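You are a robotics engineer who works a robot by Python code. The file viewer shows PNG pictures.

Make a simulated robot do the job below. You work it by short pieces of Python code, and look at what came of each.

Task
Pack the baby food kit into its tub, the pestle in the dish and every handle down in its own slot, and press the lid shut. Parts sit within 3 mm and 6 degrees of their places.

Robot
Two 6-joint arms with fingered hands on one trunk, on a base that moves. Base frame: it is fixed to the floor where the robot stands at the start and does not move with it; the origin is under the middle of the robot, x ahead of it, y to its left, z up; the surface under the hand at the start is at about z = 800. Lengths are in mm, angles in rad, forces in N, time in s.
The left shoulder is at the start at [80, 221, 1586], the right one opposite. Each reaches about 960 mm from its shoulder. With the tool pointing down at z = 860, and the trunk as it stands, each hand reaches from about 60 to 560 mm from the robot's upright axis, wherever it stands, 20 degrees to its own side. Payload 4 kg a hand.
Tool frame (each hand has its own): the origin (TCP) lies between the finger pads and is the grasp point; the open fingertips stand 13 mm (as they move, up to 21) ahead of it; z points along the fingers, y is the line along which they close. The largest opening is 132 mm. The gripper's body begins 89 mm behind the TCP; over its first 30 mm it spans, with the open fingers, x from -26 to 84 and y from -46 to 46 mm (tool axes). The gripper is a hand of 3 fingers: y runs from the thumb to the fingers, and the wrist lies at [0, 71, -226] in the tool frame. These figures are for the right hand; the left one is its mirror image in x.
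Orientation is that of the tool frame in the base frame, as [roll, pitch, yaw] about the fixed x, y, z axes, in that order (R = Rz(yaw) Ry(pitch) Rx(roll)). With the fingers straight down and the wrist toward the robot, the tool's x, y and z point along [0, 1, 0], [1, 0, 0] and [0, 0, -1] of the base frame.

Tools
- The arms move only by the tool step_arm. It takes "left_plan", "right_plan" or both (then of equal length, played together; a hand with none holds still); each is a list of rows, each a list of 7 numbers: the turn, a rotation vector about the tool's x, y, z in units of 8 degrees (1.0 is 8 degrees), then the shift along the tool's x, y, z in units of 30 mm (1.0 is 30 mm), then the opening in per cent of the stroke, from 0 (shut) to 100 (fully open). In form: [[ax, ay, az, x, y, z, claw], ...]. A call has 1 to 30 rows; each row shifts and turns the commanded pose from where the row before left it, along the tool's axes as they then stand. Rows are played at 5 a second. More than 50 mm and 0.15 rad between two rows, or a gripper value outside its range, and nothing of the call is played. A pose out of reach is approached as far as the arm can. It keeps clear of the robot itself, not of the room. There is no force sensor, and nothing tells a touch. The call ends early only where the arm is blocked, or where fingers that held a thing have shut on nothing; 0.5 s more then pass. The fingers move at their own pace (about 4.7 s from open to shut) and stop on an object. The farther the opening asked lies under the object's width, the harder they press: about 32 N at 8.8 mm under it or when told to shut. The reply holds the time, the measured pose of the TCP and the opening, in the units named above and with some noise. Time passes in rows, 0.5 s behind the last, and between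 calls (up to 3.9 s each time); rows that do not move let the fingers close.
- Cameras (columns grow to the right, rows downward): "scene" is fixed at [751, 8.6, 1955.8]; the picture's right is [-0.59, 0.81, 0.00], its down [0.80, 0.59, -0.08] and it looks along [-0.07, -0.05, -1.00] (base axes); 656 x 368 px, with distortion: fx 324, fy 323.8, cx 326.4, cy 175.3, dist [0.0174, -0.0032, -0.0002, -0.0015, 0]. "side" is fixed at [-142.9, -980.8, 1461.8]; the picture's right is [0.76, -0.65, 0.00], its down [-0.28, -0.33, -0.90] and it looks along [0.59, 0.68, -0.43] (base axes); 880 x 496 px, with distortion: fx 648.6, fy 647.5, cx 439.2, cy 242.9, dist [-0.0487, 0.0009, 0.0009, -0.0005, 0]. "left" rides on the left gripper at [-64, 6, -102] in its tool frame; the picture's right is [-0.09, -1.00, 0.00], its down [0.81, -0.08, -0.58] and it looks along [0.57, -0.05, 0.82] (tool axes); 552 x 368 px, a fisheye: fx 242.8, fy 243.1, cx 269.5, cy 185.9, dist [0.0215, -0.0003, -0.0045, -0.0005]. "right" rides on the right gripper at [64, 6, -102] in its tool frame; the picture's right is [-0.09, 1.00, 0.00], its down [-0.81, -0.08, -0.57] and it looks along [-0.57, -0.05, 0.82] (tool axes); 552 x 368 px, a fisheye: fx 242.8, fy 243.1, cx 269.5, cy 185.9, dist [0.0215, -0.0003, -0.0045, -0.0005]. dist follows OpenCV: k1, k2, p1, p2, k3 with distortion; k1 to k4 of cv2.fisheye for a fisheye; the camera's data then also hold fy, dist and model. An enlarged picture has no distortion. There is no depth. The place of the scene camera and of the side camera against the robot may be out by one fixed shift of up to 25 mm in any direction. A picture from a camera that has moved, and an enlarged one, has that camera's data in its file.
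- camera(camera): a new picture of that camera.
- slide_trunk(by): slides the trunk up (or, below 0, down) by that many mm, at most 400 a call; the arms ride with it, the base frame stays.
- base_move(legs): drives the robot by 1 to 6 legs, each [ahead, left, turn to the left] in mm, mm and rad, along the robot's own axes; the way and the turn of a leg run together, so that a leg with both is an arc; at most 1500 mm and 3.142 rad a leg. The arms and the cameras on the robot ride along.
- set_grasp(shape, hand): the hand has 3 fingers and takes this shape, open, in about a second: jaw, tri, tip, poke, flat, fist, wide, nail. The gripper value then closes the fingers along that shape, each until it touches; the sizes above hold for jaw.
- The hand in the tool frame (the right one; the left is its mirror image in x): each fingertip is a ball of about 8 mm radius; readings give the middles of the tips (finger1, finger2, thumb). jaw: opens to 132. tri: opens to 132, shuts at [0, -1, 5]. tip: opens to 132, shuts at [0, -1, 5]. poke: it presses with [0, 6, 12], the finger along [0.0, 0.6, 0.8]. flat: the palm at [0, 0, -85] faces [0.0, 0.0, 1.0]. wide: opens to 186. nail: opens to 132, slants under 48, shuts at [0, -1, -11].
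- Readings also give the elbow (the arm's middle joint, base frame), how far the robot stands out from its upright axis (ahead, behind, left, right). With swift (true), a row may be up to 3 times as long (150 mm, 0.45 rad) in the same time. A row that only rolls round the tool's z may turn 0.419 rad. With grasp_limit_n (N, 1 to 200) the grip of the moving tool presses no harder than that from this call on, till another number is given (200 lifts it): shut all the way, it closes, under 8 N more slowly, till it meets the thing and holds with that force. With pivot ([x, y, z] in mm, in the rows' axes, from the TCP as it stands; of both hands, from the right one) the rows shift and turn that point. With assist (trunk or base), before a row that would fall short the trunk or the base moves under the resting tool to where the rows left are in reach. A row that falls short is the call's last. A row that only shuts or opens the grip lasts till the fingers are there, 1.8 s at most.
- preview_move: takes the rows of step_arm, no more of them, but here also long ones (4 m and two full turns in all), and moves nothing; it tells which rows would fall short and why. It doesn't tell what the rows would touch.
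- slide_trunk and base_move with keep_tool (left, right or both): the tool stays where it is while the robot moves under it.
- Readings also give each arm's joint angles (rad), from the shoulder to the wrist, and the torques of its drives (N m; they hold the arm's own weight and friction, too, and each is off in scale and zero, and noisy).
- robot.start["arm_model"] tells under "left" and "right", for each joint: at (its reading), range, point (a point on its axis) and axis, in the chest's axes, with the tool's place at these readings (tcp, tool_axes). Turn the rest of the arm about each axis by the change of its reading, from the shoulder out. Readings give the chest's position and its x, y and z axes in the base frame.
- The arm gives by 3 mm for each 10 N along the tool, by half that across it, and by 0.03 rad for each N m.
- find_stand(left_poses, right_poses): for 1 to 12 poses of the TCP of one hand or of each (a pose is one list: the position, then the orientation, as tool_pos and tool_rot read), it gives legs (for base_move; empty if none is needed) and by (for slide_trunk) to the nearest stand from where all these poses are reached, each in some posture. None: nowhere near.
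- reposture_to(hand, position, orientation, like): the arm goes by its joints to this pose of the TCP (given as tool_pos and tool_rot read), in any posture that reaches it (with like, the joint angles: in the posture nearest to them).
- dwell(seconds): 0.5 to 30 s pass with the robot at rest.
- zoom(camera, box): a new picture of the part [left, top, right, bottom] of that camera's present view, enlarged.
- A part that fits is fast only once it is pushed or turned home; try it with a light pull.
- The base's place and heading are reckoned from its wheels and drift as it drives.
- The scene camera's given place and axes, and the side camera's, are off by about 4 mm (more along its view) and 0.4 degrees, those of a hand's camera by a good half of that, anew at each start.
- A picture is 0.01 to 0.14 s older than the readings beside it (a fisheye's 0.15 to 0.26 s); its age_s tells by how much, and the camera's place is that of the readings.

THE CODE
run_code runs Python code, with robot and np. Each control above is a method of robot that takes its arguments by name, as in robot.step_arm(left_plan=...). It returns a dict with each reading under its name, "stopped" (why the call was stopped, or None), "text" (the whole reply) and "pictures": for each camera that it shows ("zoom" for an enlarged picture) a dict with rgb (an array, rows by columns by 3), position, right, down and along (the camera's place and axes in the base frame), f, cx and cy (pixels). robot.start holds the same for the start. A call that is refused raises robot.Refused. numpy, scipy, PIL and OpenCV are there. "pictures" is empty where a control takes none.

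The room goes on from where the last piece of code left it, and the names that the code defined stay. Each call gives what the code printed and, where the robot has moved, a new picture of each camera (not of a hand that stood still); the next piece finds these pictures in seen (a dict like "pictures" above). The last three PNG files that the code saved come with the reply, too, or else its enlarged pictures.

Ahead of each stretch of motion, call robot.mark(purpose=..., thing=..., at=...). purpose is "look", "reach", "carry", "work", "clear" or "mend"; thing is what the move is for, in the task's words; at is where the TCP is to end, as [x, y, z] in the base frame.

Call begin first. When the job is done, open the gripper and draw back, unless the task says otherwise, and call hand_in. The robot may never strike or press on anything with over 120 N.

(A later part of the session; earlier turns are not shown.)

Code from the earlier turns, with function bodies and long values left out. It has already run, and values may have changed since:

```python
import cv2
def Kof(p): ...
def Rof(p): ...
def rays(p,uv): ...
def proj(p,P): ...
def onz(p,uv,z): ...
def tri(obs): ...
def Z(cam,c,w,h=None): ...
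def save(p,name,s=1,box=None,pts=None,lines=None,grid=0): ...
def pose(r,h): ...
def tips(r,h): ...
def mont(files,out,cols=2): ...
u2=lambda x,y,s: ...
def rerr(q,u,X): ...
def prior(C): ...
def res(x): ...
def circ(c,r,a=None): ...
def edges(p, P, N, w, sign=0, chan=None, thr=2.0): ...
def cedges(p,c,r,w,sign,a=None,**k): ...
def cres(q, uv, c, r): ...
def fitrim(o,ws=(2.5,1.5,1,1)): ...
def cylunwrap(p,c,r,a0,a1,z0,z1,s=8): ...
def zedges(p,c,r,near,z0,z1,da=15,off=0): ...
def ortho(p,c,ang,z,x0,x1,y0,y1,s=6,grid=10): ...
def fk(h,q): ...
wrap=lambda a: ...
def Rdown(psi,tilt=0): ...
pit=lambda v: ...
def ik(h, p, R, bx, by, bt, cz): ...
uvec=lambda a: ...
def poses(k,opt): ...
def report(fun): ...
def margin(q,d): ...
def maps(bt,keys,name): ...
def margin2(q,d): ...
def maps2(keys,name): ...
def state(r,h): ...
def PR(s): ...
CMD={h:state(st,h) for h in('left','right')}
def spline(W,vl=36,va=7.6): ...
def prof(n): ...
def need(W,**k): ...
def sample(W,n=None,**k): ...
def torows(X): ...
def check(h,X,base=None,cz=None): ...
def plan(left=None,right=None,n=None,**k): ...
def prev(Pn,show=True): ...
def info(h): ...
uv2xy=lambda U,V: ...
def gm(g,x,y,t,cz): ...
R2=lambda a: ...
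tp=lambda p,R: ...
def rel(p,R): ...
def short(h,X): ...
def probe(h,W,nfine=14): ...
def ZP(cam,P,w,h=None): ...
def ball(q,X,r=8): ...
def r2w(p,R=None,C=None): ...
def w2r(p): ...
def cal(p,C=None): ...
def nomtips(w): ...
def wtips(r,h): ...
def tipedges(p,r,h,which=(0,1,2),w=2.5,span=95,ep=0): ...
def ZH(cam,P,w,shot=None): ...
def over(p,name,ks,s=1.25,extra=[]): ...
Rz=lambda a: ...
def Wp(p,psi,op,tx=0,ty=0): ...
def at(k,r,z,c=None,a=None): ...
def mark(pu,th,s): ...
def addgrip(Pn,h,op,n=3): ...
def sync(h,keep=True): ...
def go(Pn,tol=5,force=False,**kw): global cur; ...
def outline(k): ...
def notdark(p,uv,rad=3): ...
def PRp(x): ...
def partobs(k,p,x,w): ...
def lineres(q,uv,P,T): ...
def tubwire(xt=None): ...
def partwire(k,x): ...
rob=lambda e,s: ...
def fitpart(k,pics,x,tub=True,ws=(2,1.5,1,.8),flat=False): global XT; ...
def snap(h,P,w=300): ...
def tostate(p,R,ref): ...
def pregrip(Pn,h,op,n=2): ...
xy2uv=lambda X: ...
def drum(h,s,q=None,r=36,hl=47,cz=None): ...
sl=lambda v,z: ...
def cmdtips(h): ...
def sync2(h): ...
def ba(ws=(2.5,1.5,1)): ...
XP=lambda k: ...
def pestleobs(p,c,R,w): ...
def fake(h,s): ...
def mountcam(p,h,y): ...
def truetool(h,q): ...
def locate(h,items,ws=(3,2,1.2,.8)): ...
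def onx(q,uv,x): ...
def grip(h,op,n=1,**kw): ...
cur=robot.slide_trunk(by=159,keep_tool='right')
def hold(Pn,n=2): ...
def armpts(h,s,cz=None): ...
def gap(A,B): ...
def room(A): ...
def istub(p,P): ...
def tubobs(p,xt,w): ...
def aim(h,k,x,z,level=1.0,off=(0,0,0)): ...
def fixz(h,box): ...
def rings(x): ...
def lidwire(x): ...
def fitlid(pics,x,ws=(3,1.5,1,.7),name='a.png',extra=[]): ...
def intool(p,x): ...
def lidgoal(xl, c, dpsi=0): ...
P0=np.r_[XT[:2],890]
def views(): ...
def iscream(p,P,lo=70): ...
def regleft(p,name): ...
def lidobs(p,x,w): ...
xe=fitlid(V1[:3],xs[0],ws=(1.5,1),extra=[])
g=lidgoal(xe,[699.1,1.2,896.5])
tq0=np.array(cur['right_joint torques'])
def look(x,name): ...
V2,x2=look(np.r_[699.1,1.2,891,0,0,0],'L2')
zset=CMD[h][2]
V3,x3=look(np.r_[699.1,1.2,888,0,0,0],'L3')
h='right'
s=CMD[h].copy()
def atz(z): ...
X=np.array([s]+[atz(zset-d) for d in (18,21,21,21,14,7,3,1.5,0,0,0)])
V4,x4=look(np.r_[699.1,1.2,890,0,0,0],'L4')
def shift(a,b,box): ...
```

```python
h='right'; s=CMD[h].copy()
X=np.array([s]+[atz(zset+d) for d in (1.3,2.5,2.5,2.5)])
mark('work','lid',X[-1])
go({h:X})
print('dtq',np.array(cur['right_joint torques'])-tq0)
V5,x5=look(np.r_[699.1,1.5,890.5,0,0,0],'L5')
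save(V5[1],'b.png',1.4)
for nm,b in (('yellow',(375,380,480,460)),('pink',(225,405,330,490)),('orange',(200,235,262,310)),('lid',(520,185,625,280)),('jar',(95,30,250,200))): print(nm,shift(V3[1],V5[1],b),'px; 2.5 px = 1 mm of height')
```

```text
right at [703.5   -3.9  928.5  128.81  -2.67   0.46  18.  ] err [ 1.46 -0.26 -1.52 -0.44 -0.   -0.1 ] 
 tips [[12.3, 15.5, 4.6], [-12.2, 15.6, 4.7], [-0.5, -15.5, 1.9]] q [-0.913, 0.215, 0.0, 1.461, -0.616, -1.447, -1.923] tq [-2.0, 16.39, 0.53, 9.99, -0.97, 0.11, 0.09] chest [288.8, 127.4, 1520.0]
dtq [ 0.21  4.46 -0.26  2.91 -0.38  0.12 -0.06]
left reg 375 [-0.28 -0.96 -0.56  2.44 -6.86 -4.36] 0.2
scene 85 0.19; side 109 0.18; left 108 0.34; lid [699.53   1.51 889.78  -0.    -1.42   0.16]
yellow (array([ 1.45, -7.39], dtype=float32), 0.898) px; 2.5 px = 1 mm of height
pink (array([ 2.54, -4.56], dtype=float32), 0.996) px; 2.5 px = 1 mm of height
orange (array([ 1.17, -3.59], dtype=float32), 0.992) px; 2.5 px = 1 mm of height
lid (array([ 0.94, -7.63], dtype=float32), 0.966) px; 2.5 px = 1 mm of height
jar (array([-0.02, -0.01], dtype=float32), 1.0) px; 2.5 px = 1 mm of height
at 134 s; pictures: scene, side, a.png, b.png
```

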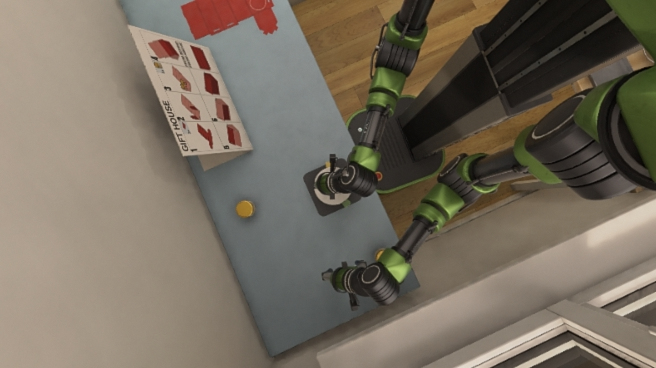

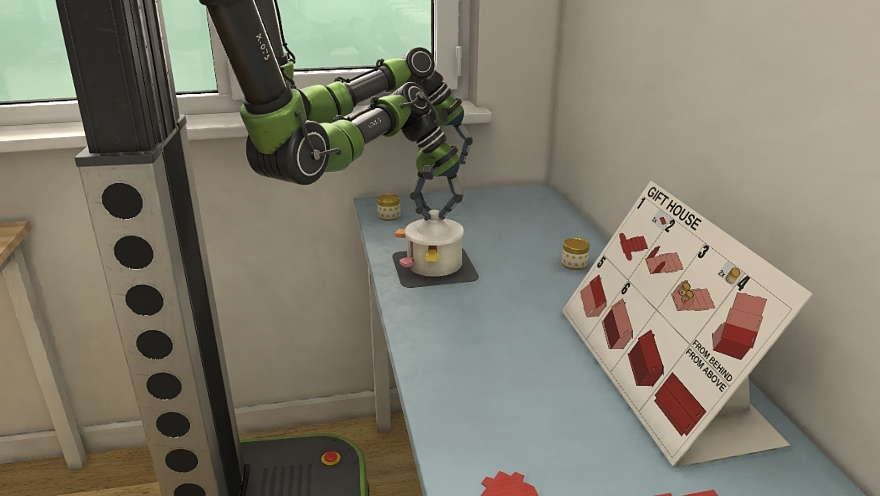

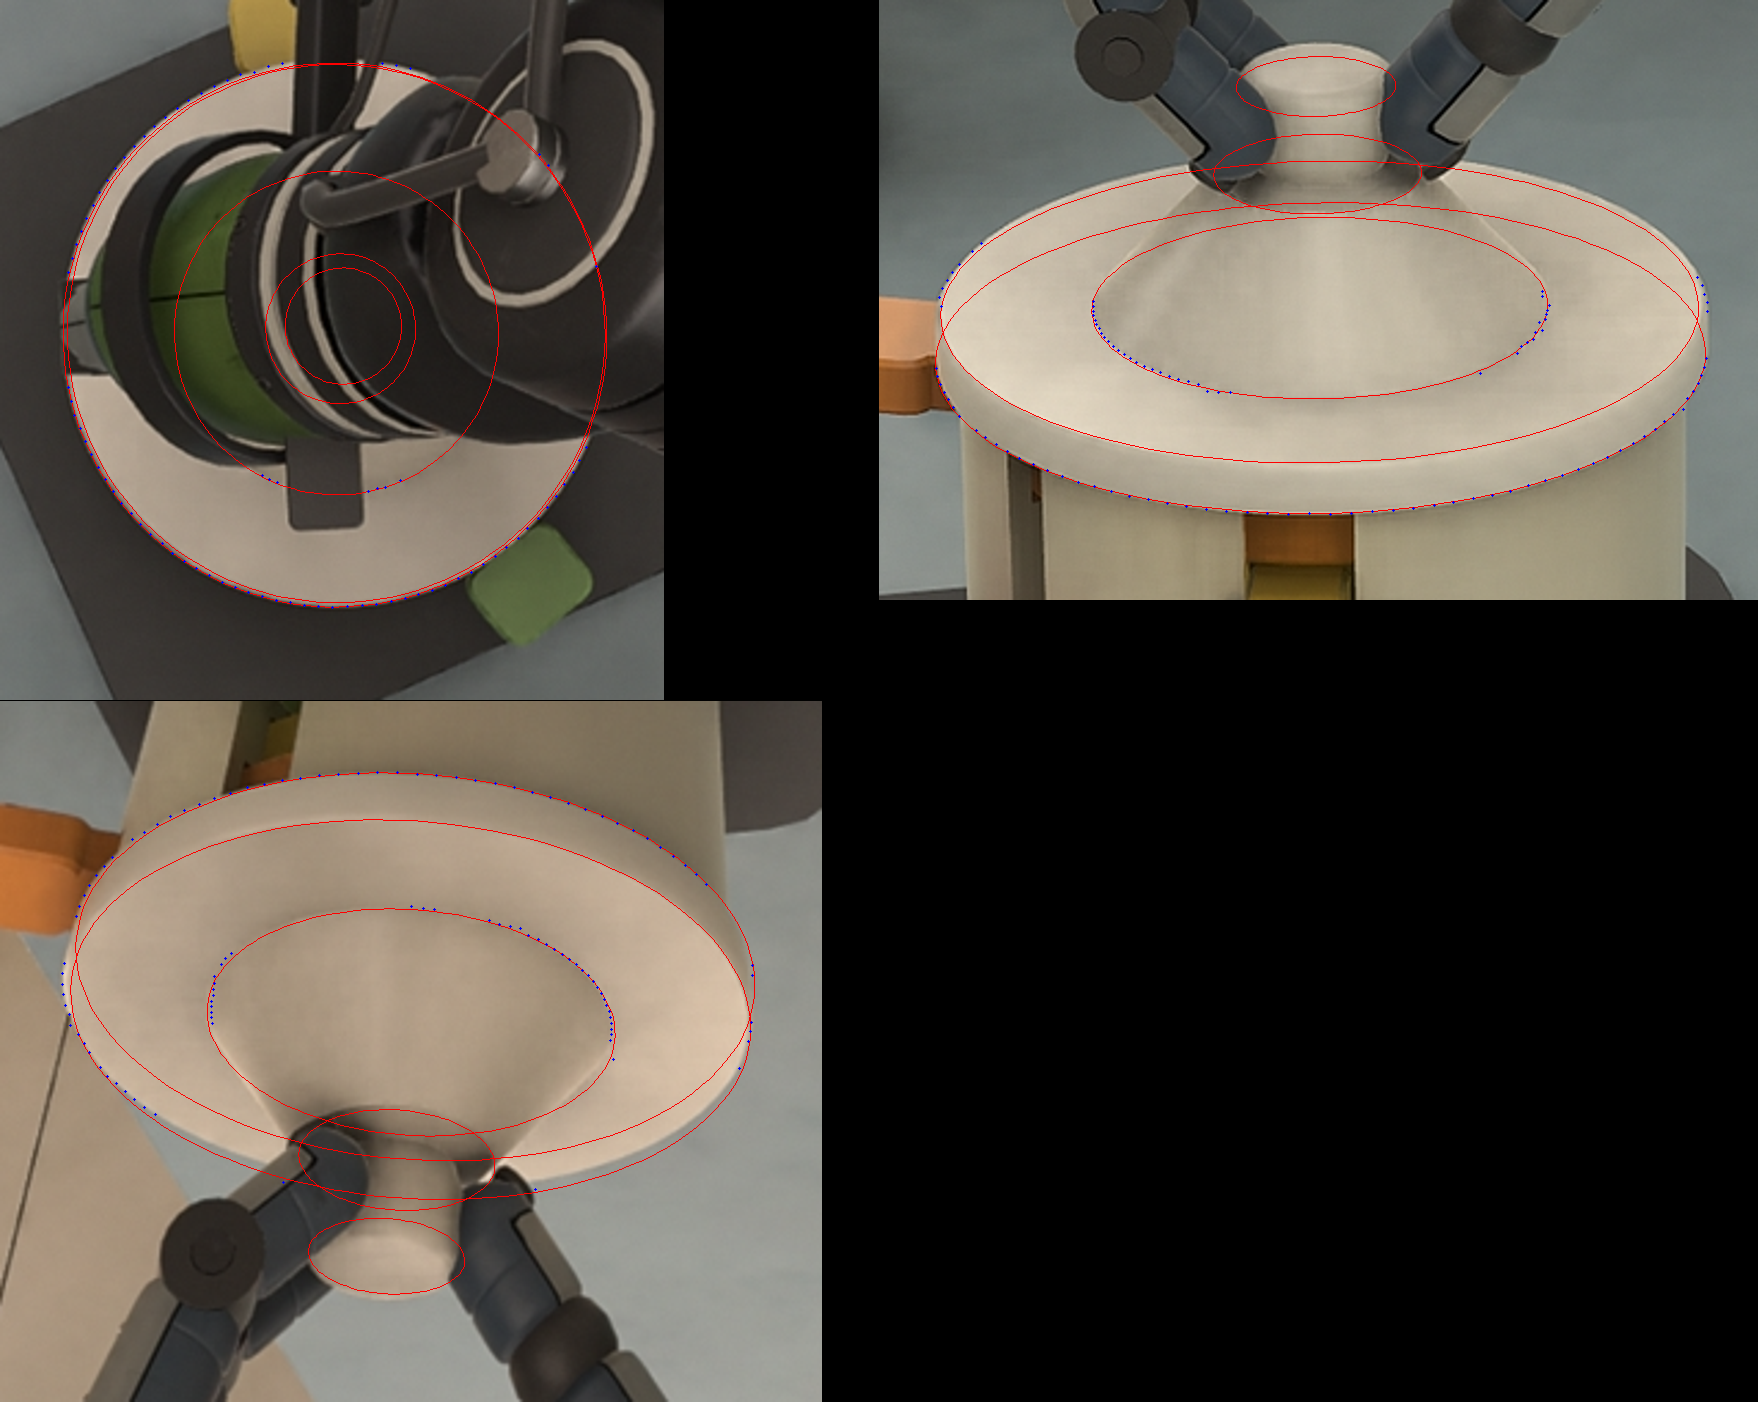

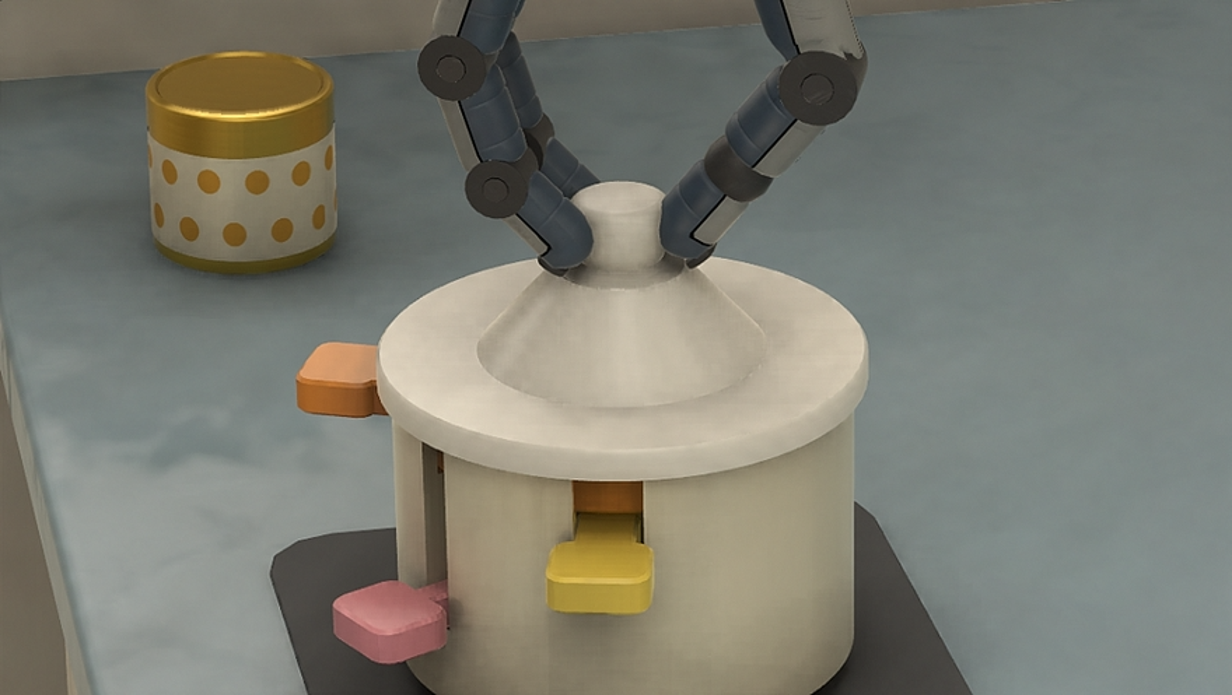

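```python
h='right'; s=CMD[h].copy()
X=np.array([s]+[atz(zset+d) for d in (0.5,-1.5,-4)])
mark('work','lid',X[-1])
go({h:X})
CMD[h][6]=46; s0=CMD[h].copy()
w1=s0.copy(); w1[2]+=20
w2=s0.copy(); w2[2]+=48; w2[:2]+=[-5,-8]; w2[6]=52
w3=Wp([615,-135,990],122,66)
Pn=hold(pregrip(plan(right=[w1,w2,w3]),h,46,2),1); print(Pn[h])
mark('clear','lid',w3)
go(Pn)
V6,x6=look(np.r_[699.3,1.3,888.2,0,0,0],'L6')
F=snap('left',np.array([699,1,860.]),150); F.append(ZH('right',np.array([699,1,860.]),170))
fs=[]
for p in F: fs.append(f'f{len(fs)}.png'); save(p,fs[-1],1.0 if p['cam']=='side' else 1.3)
mont(fs,'b.png')
for nm,b in (('yellow',(375,380,480,460)),('pink',(225,405,330,490)),('orange',(200,235,262,310)),('lid',(520,185,625,280)),('jar',(95,30,250,200))): print(nm,shift(V3[1],V6[1],b))
```

```text
right at [704.4   -4.7  925.6  128.81  -2.67   0.4   18.1 ] err [ 2.36 -1.06  2.08 -0.44 -0.   -0.16] 
 tips [[12.3, 15.5, 4.6], [-11.5, 14.6, 5.1], [-0.5, -15.5, 1.9]] q [-0.911, 0.218, 0.0, 1.445, -0.616, -1.436, -1.918] tq [-3.16, 12.97, 0.63, 7.38, 0.38, 0.63, 0.39] chest [287.7, 126.0, 1520.4]
[[ 702.04   -3.64  923.52  129.25   -2.67    0.56   46.  ]
 [ 702.04   -3.64  923.52  129.25   -2.67    0.56   46.  ]
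 [ 702.04   -3.64  923.52  129.25   -2.67    0.56   46.  ]
 [ 702.04   -3.64  934.65  129.25   -2.67    0.56   46.  ]
 [ 700.94   -5.4   956.7   129.25   -2.67    0.56   47.7 ]
 [ 688.9   -24.43  978.15  128.93   -2.56    0.53   55.89]
 [ 671.21  -51.85  985.02  127.38   -2.04    0.43   60.97]
 [ 653.12  -79.71  988.2   125.44   -1.39    0.29   63.92]
 [ 634.93 -107.65  989.62  123.37   -0.7     0.15   65.48]
 [ 622.79 -126.29  989.96  121.96   -0.24    0.05   65.93]
 [ 616.71 -135.61  990.    121.26   -0.     -0.     66.  ]
 [ 616.71 -135.61  990.    121.26   -0.     -0.     66.  ]]
right at [ 617.   -134.1   992.7   121.15   -0.15    0.11   64.9 ] err [ 0.29  1.51  2.7  -0.11 -0.15  0.11] 
 tips [[12.1, 40.1, 5.3], [-11.4, 41.3, 4.9], [-0.3, -42.9, 4.4]] q [-0.668, -0.054, 0.0, 1.955, -0.613, -1.546, -2.136] tq [-1.31, 7.27, 1.31, 7.05, -0.54, 0.1, 0.1] chest [287.4, 126.4, 1520.3]
left reg 375 [-0.36 -0.01 -0.6   0.98 -2.42  5.46] 0.5
scene 240 0.13; side 169 0.09; left 153 0.47; lid [699.94   0.7  888.2    0.     0.02  -0.1 ]
yellow (array([3.05, 0.23], dtype=float32), 0.964)
pink (array([ 2.68, -0.27], dtype=float32), 0.988)
orange (array([ 2.97, -0.27], dtype=float32), 0.982)
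lid (array([ 1.41, -0.93], dtype=float32), 0.947)
jar (array([0.03, 0.01], dtype=float32), 0.995)
at 138 s; pictures: scene, right, side, a.png, b.png
```

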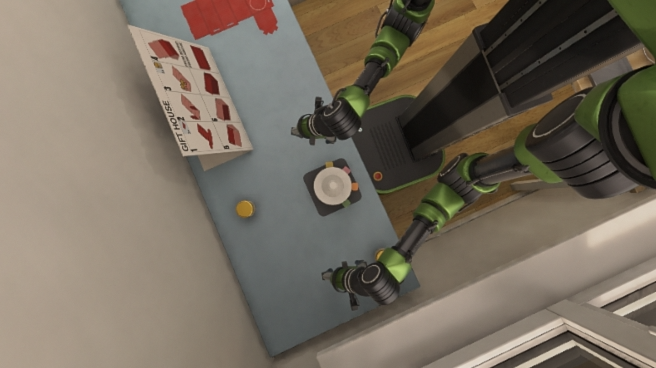

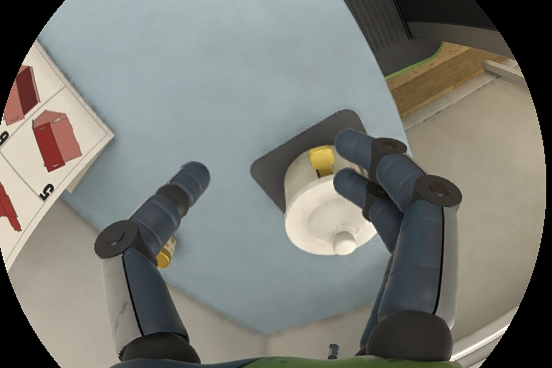

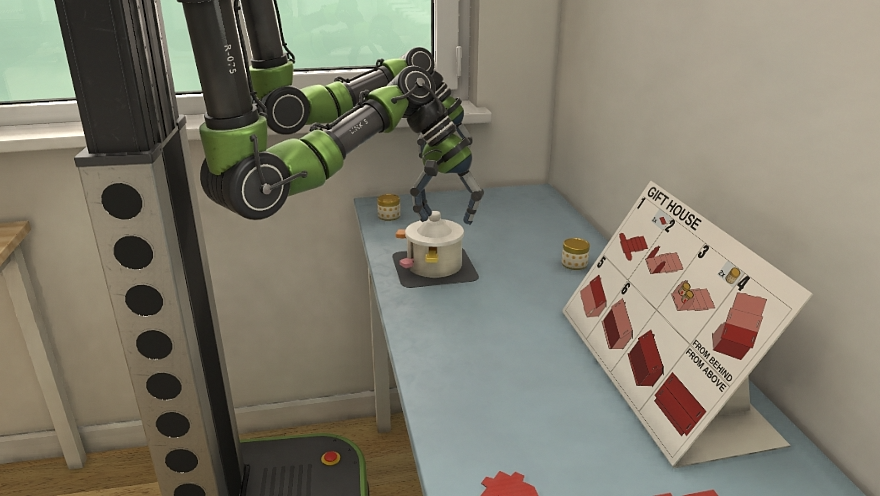

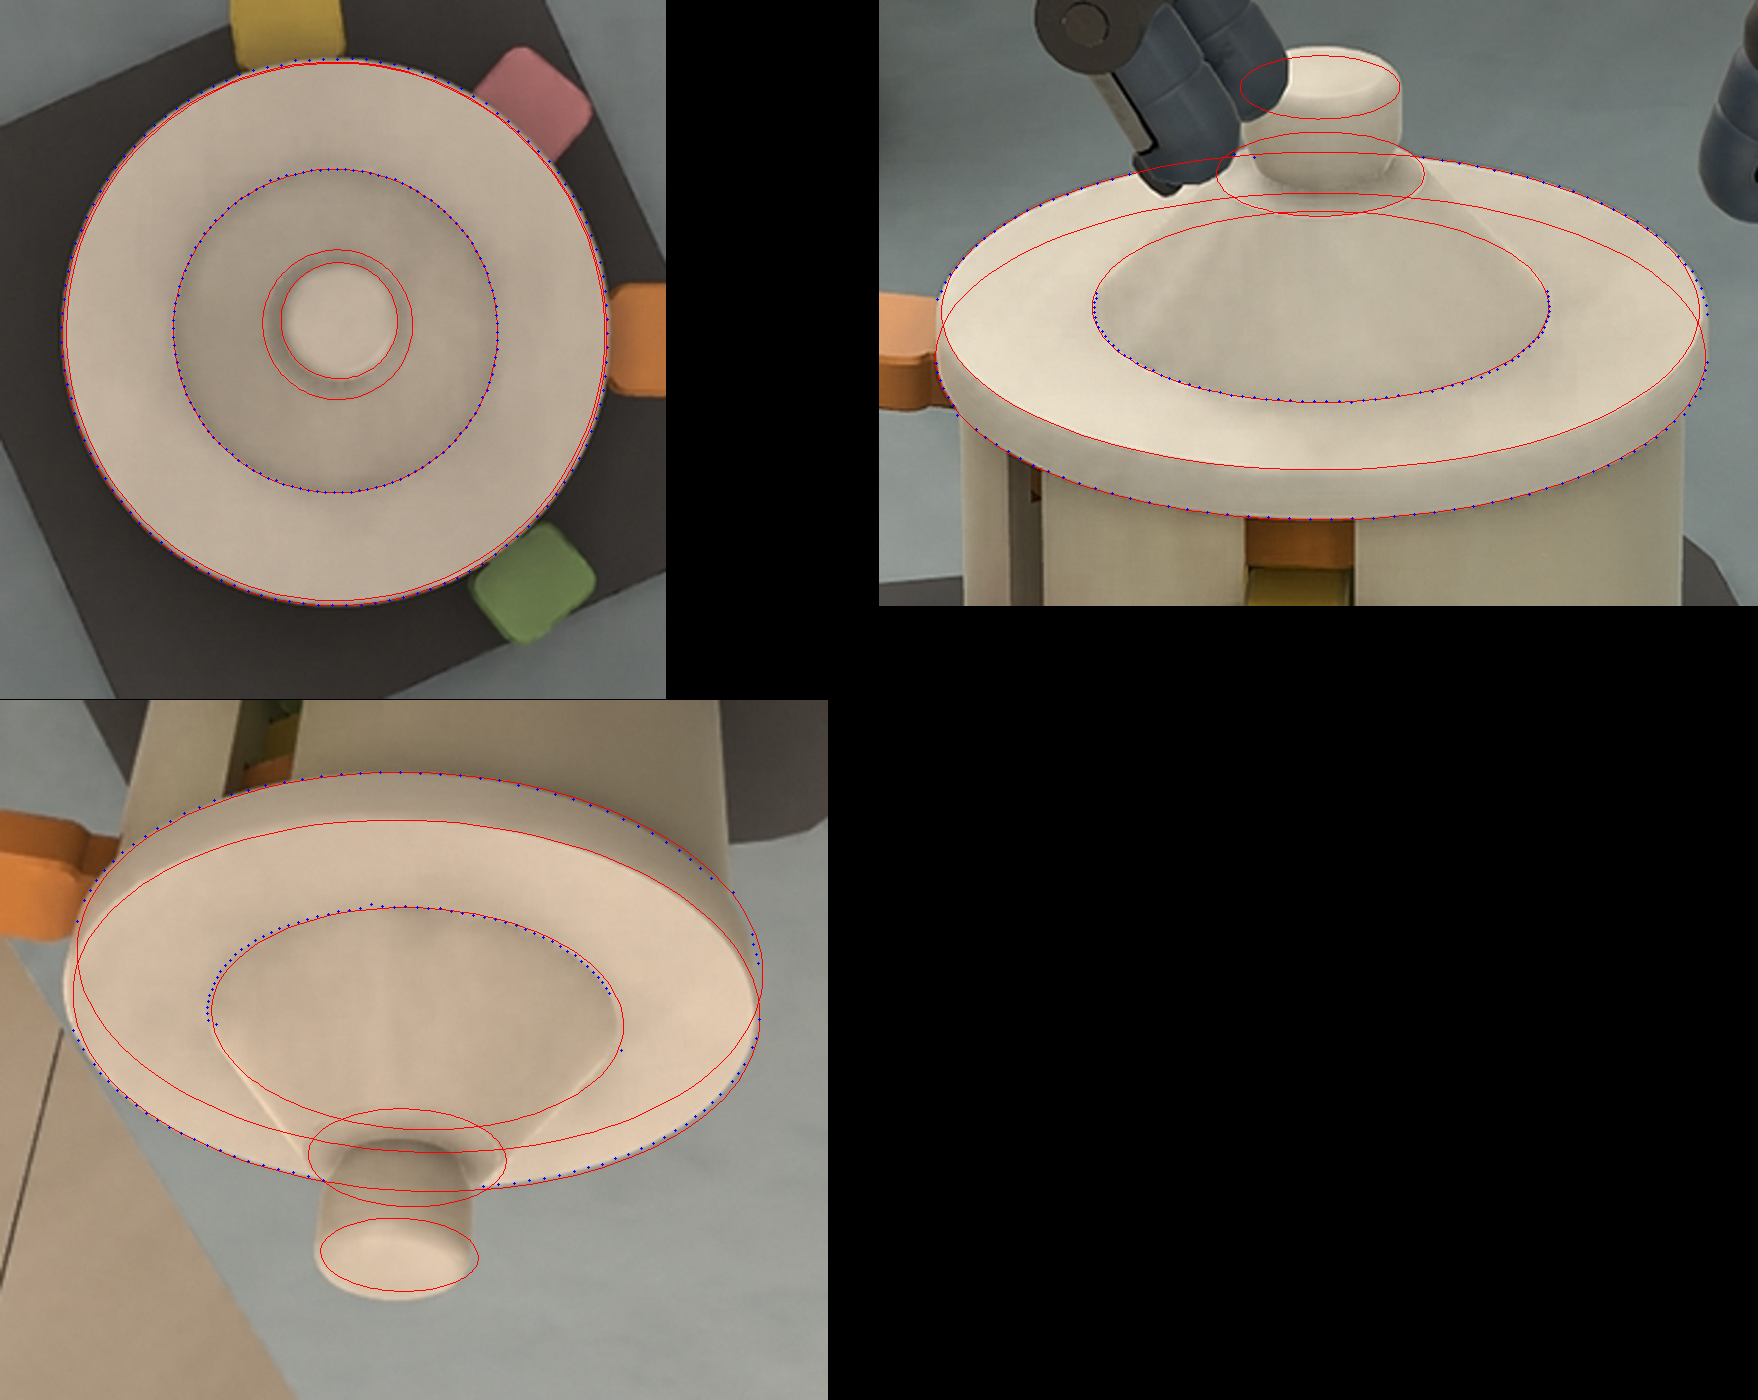

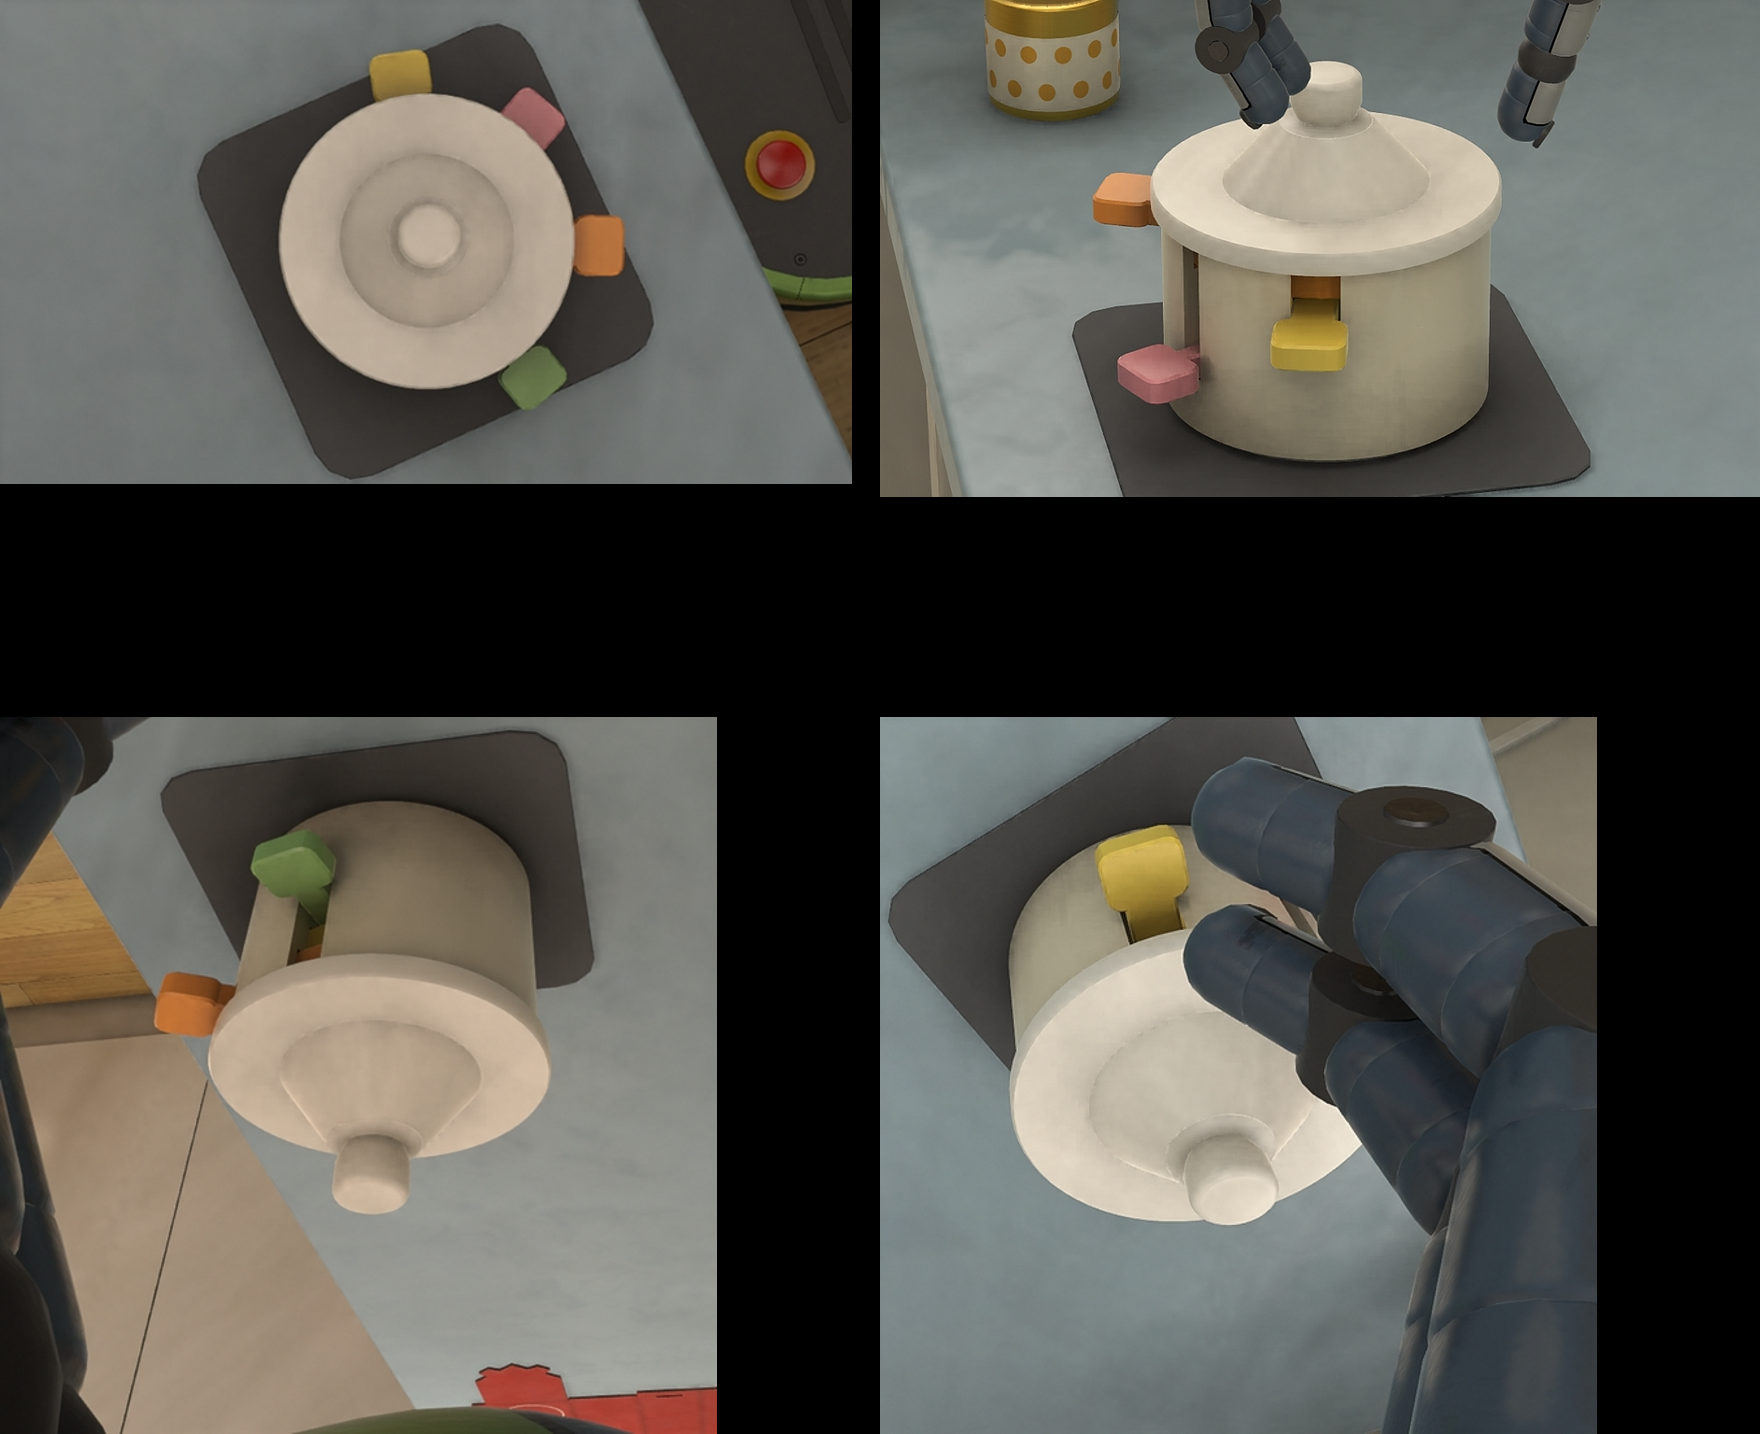

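Request:
hand_in()

```text
Handed in.
```

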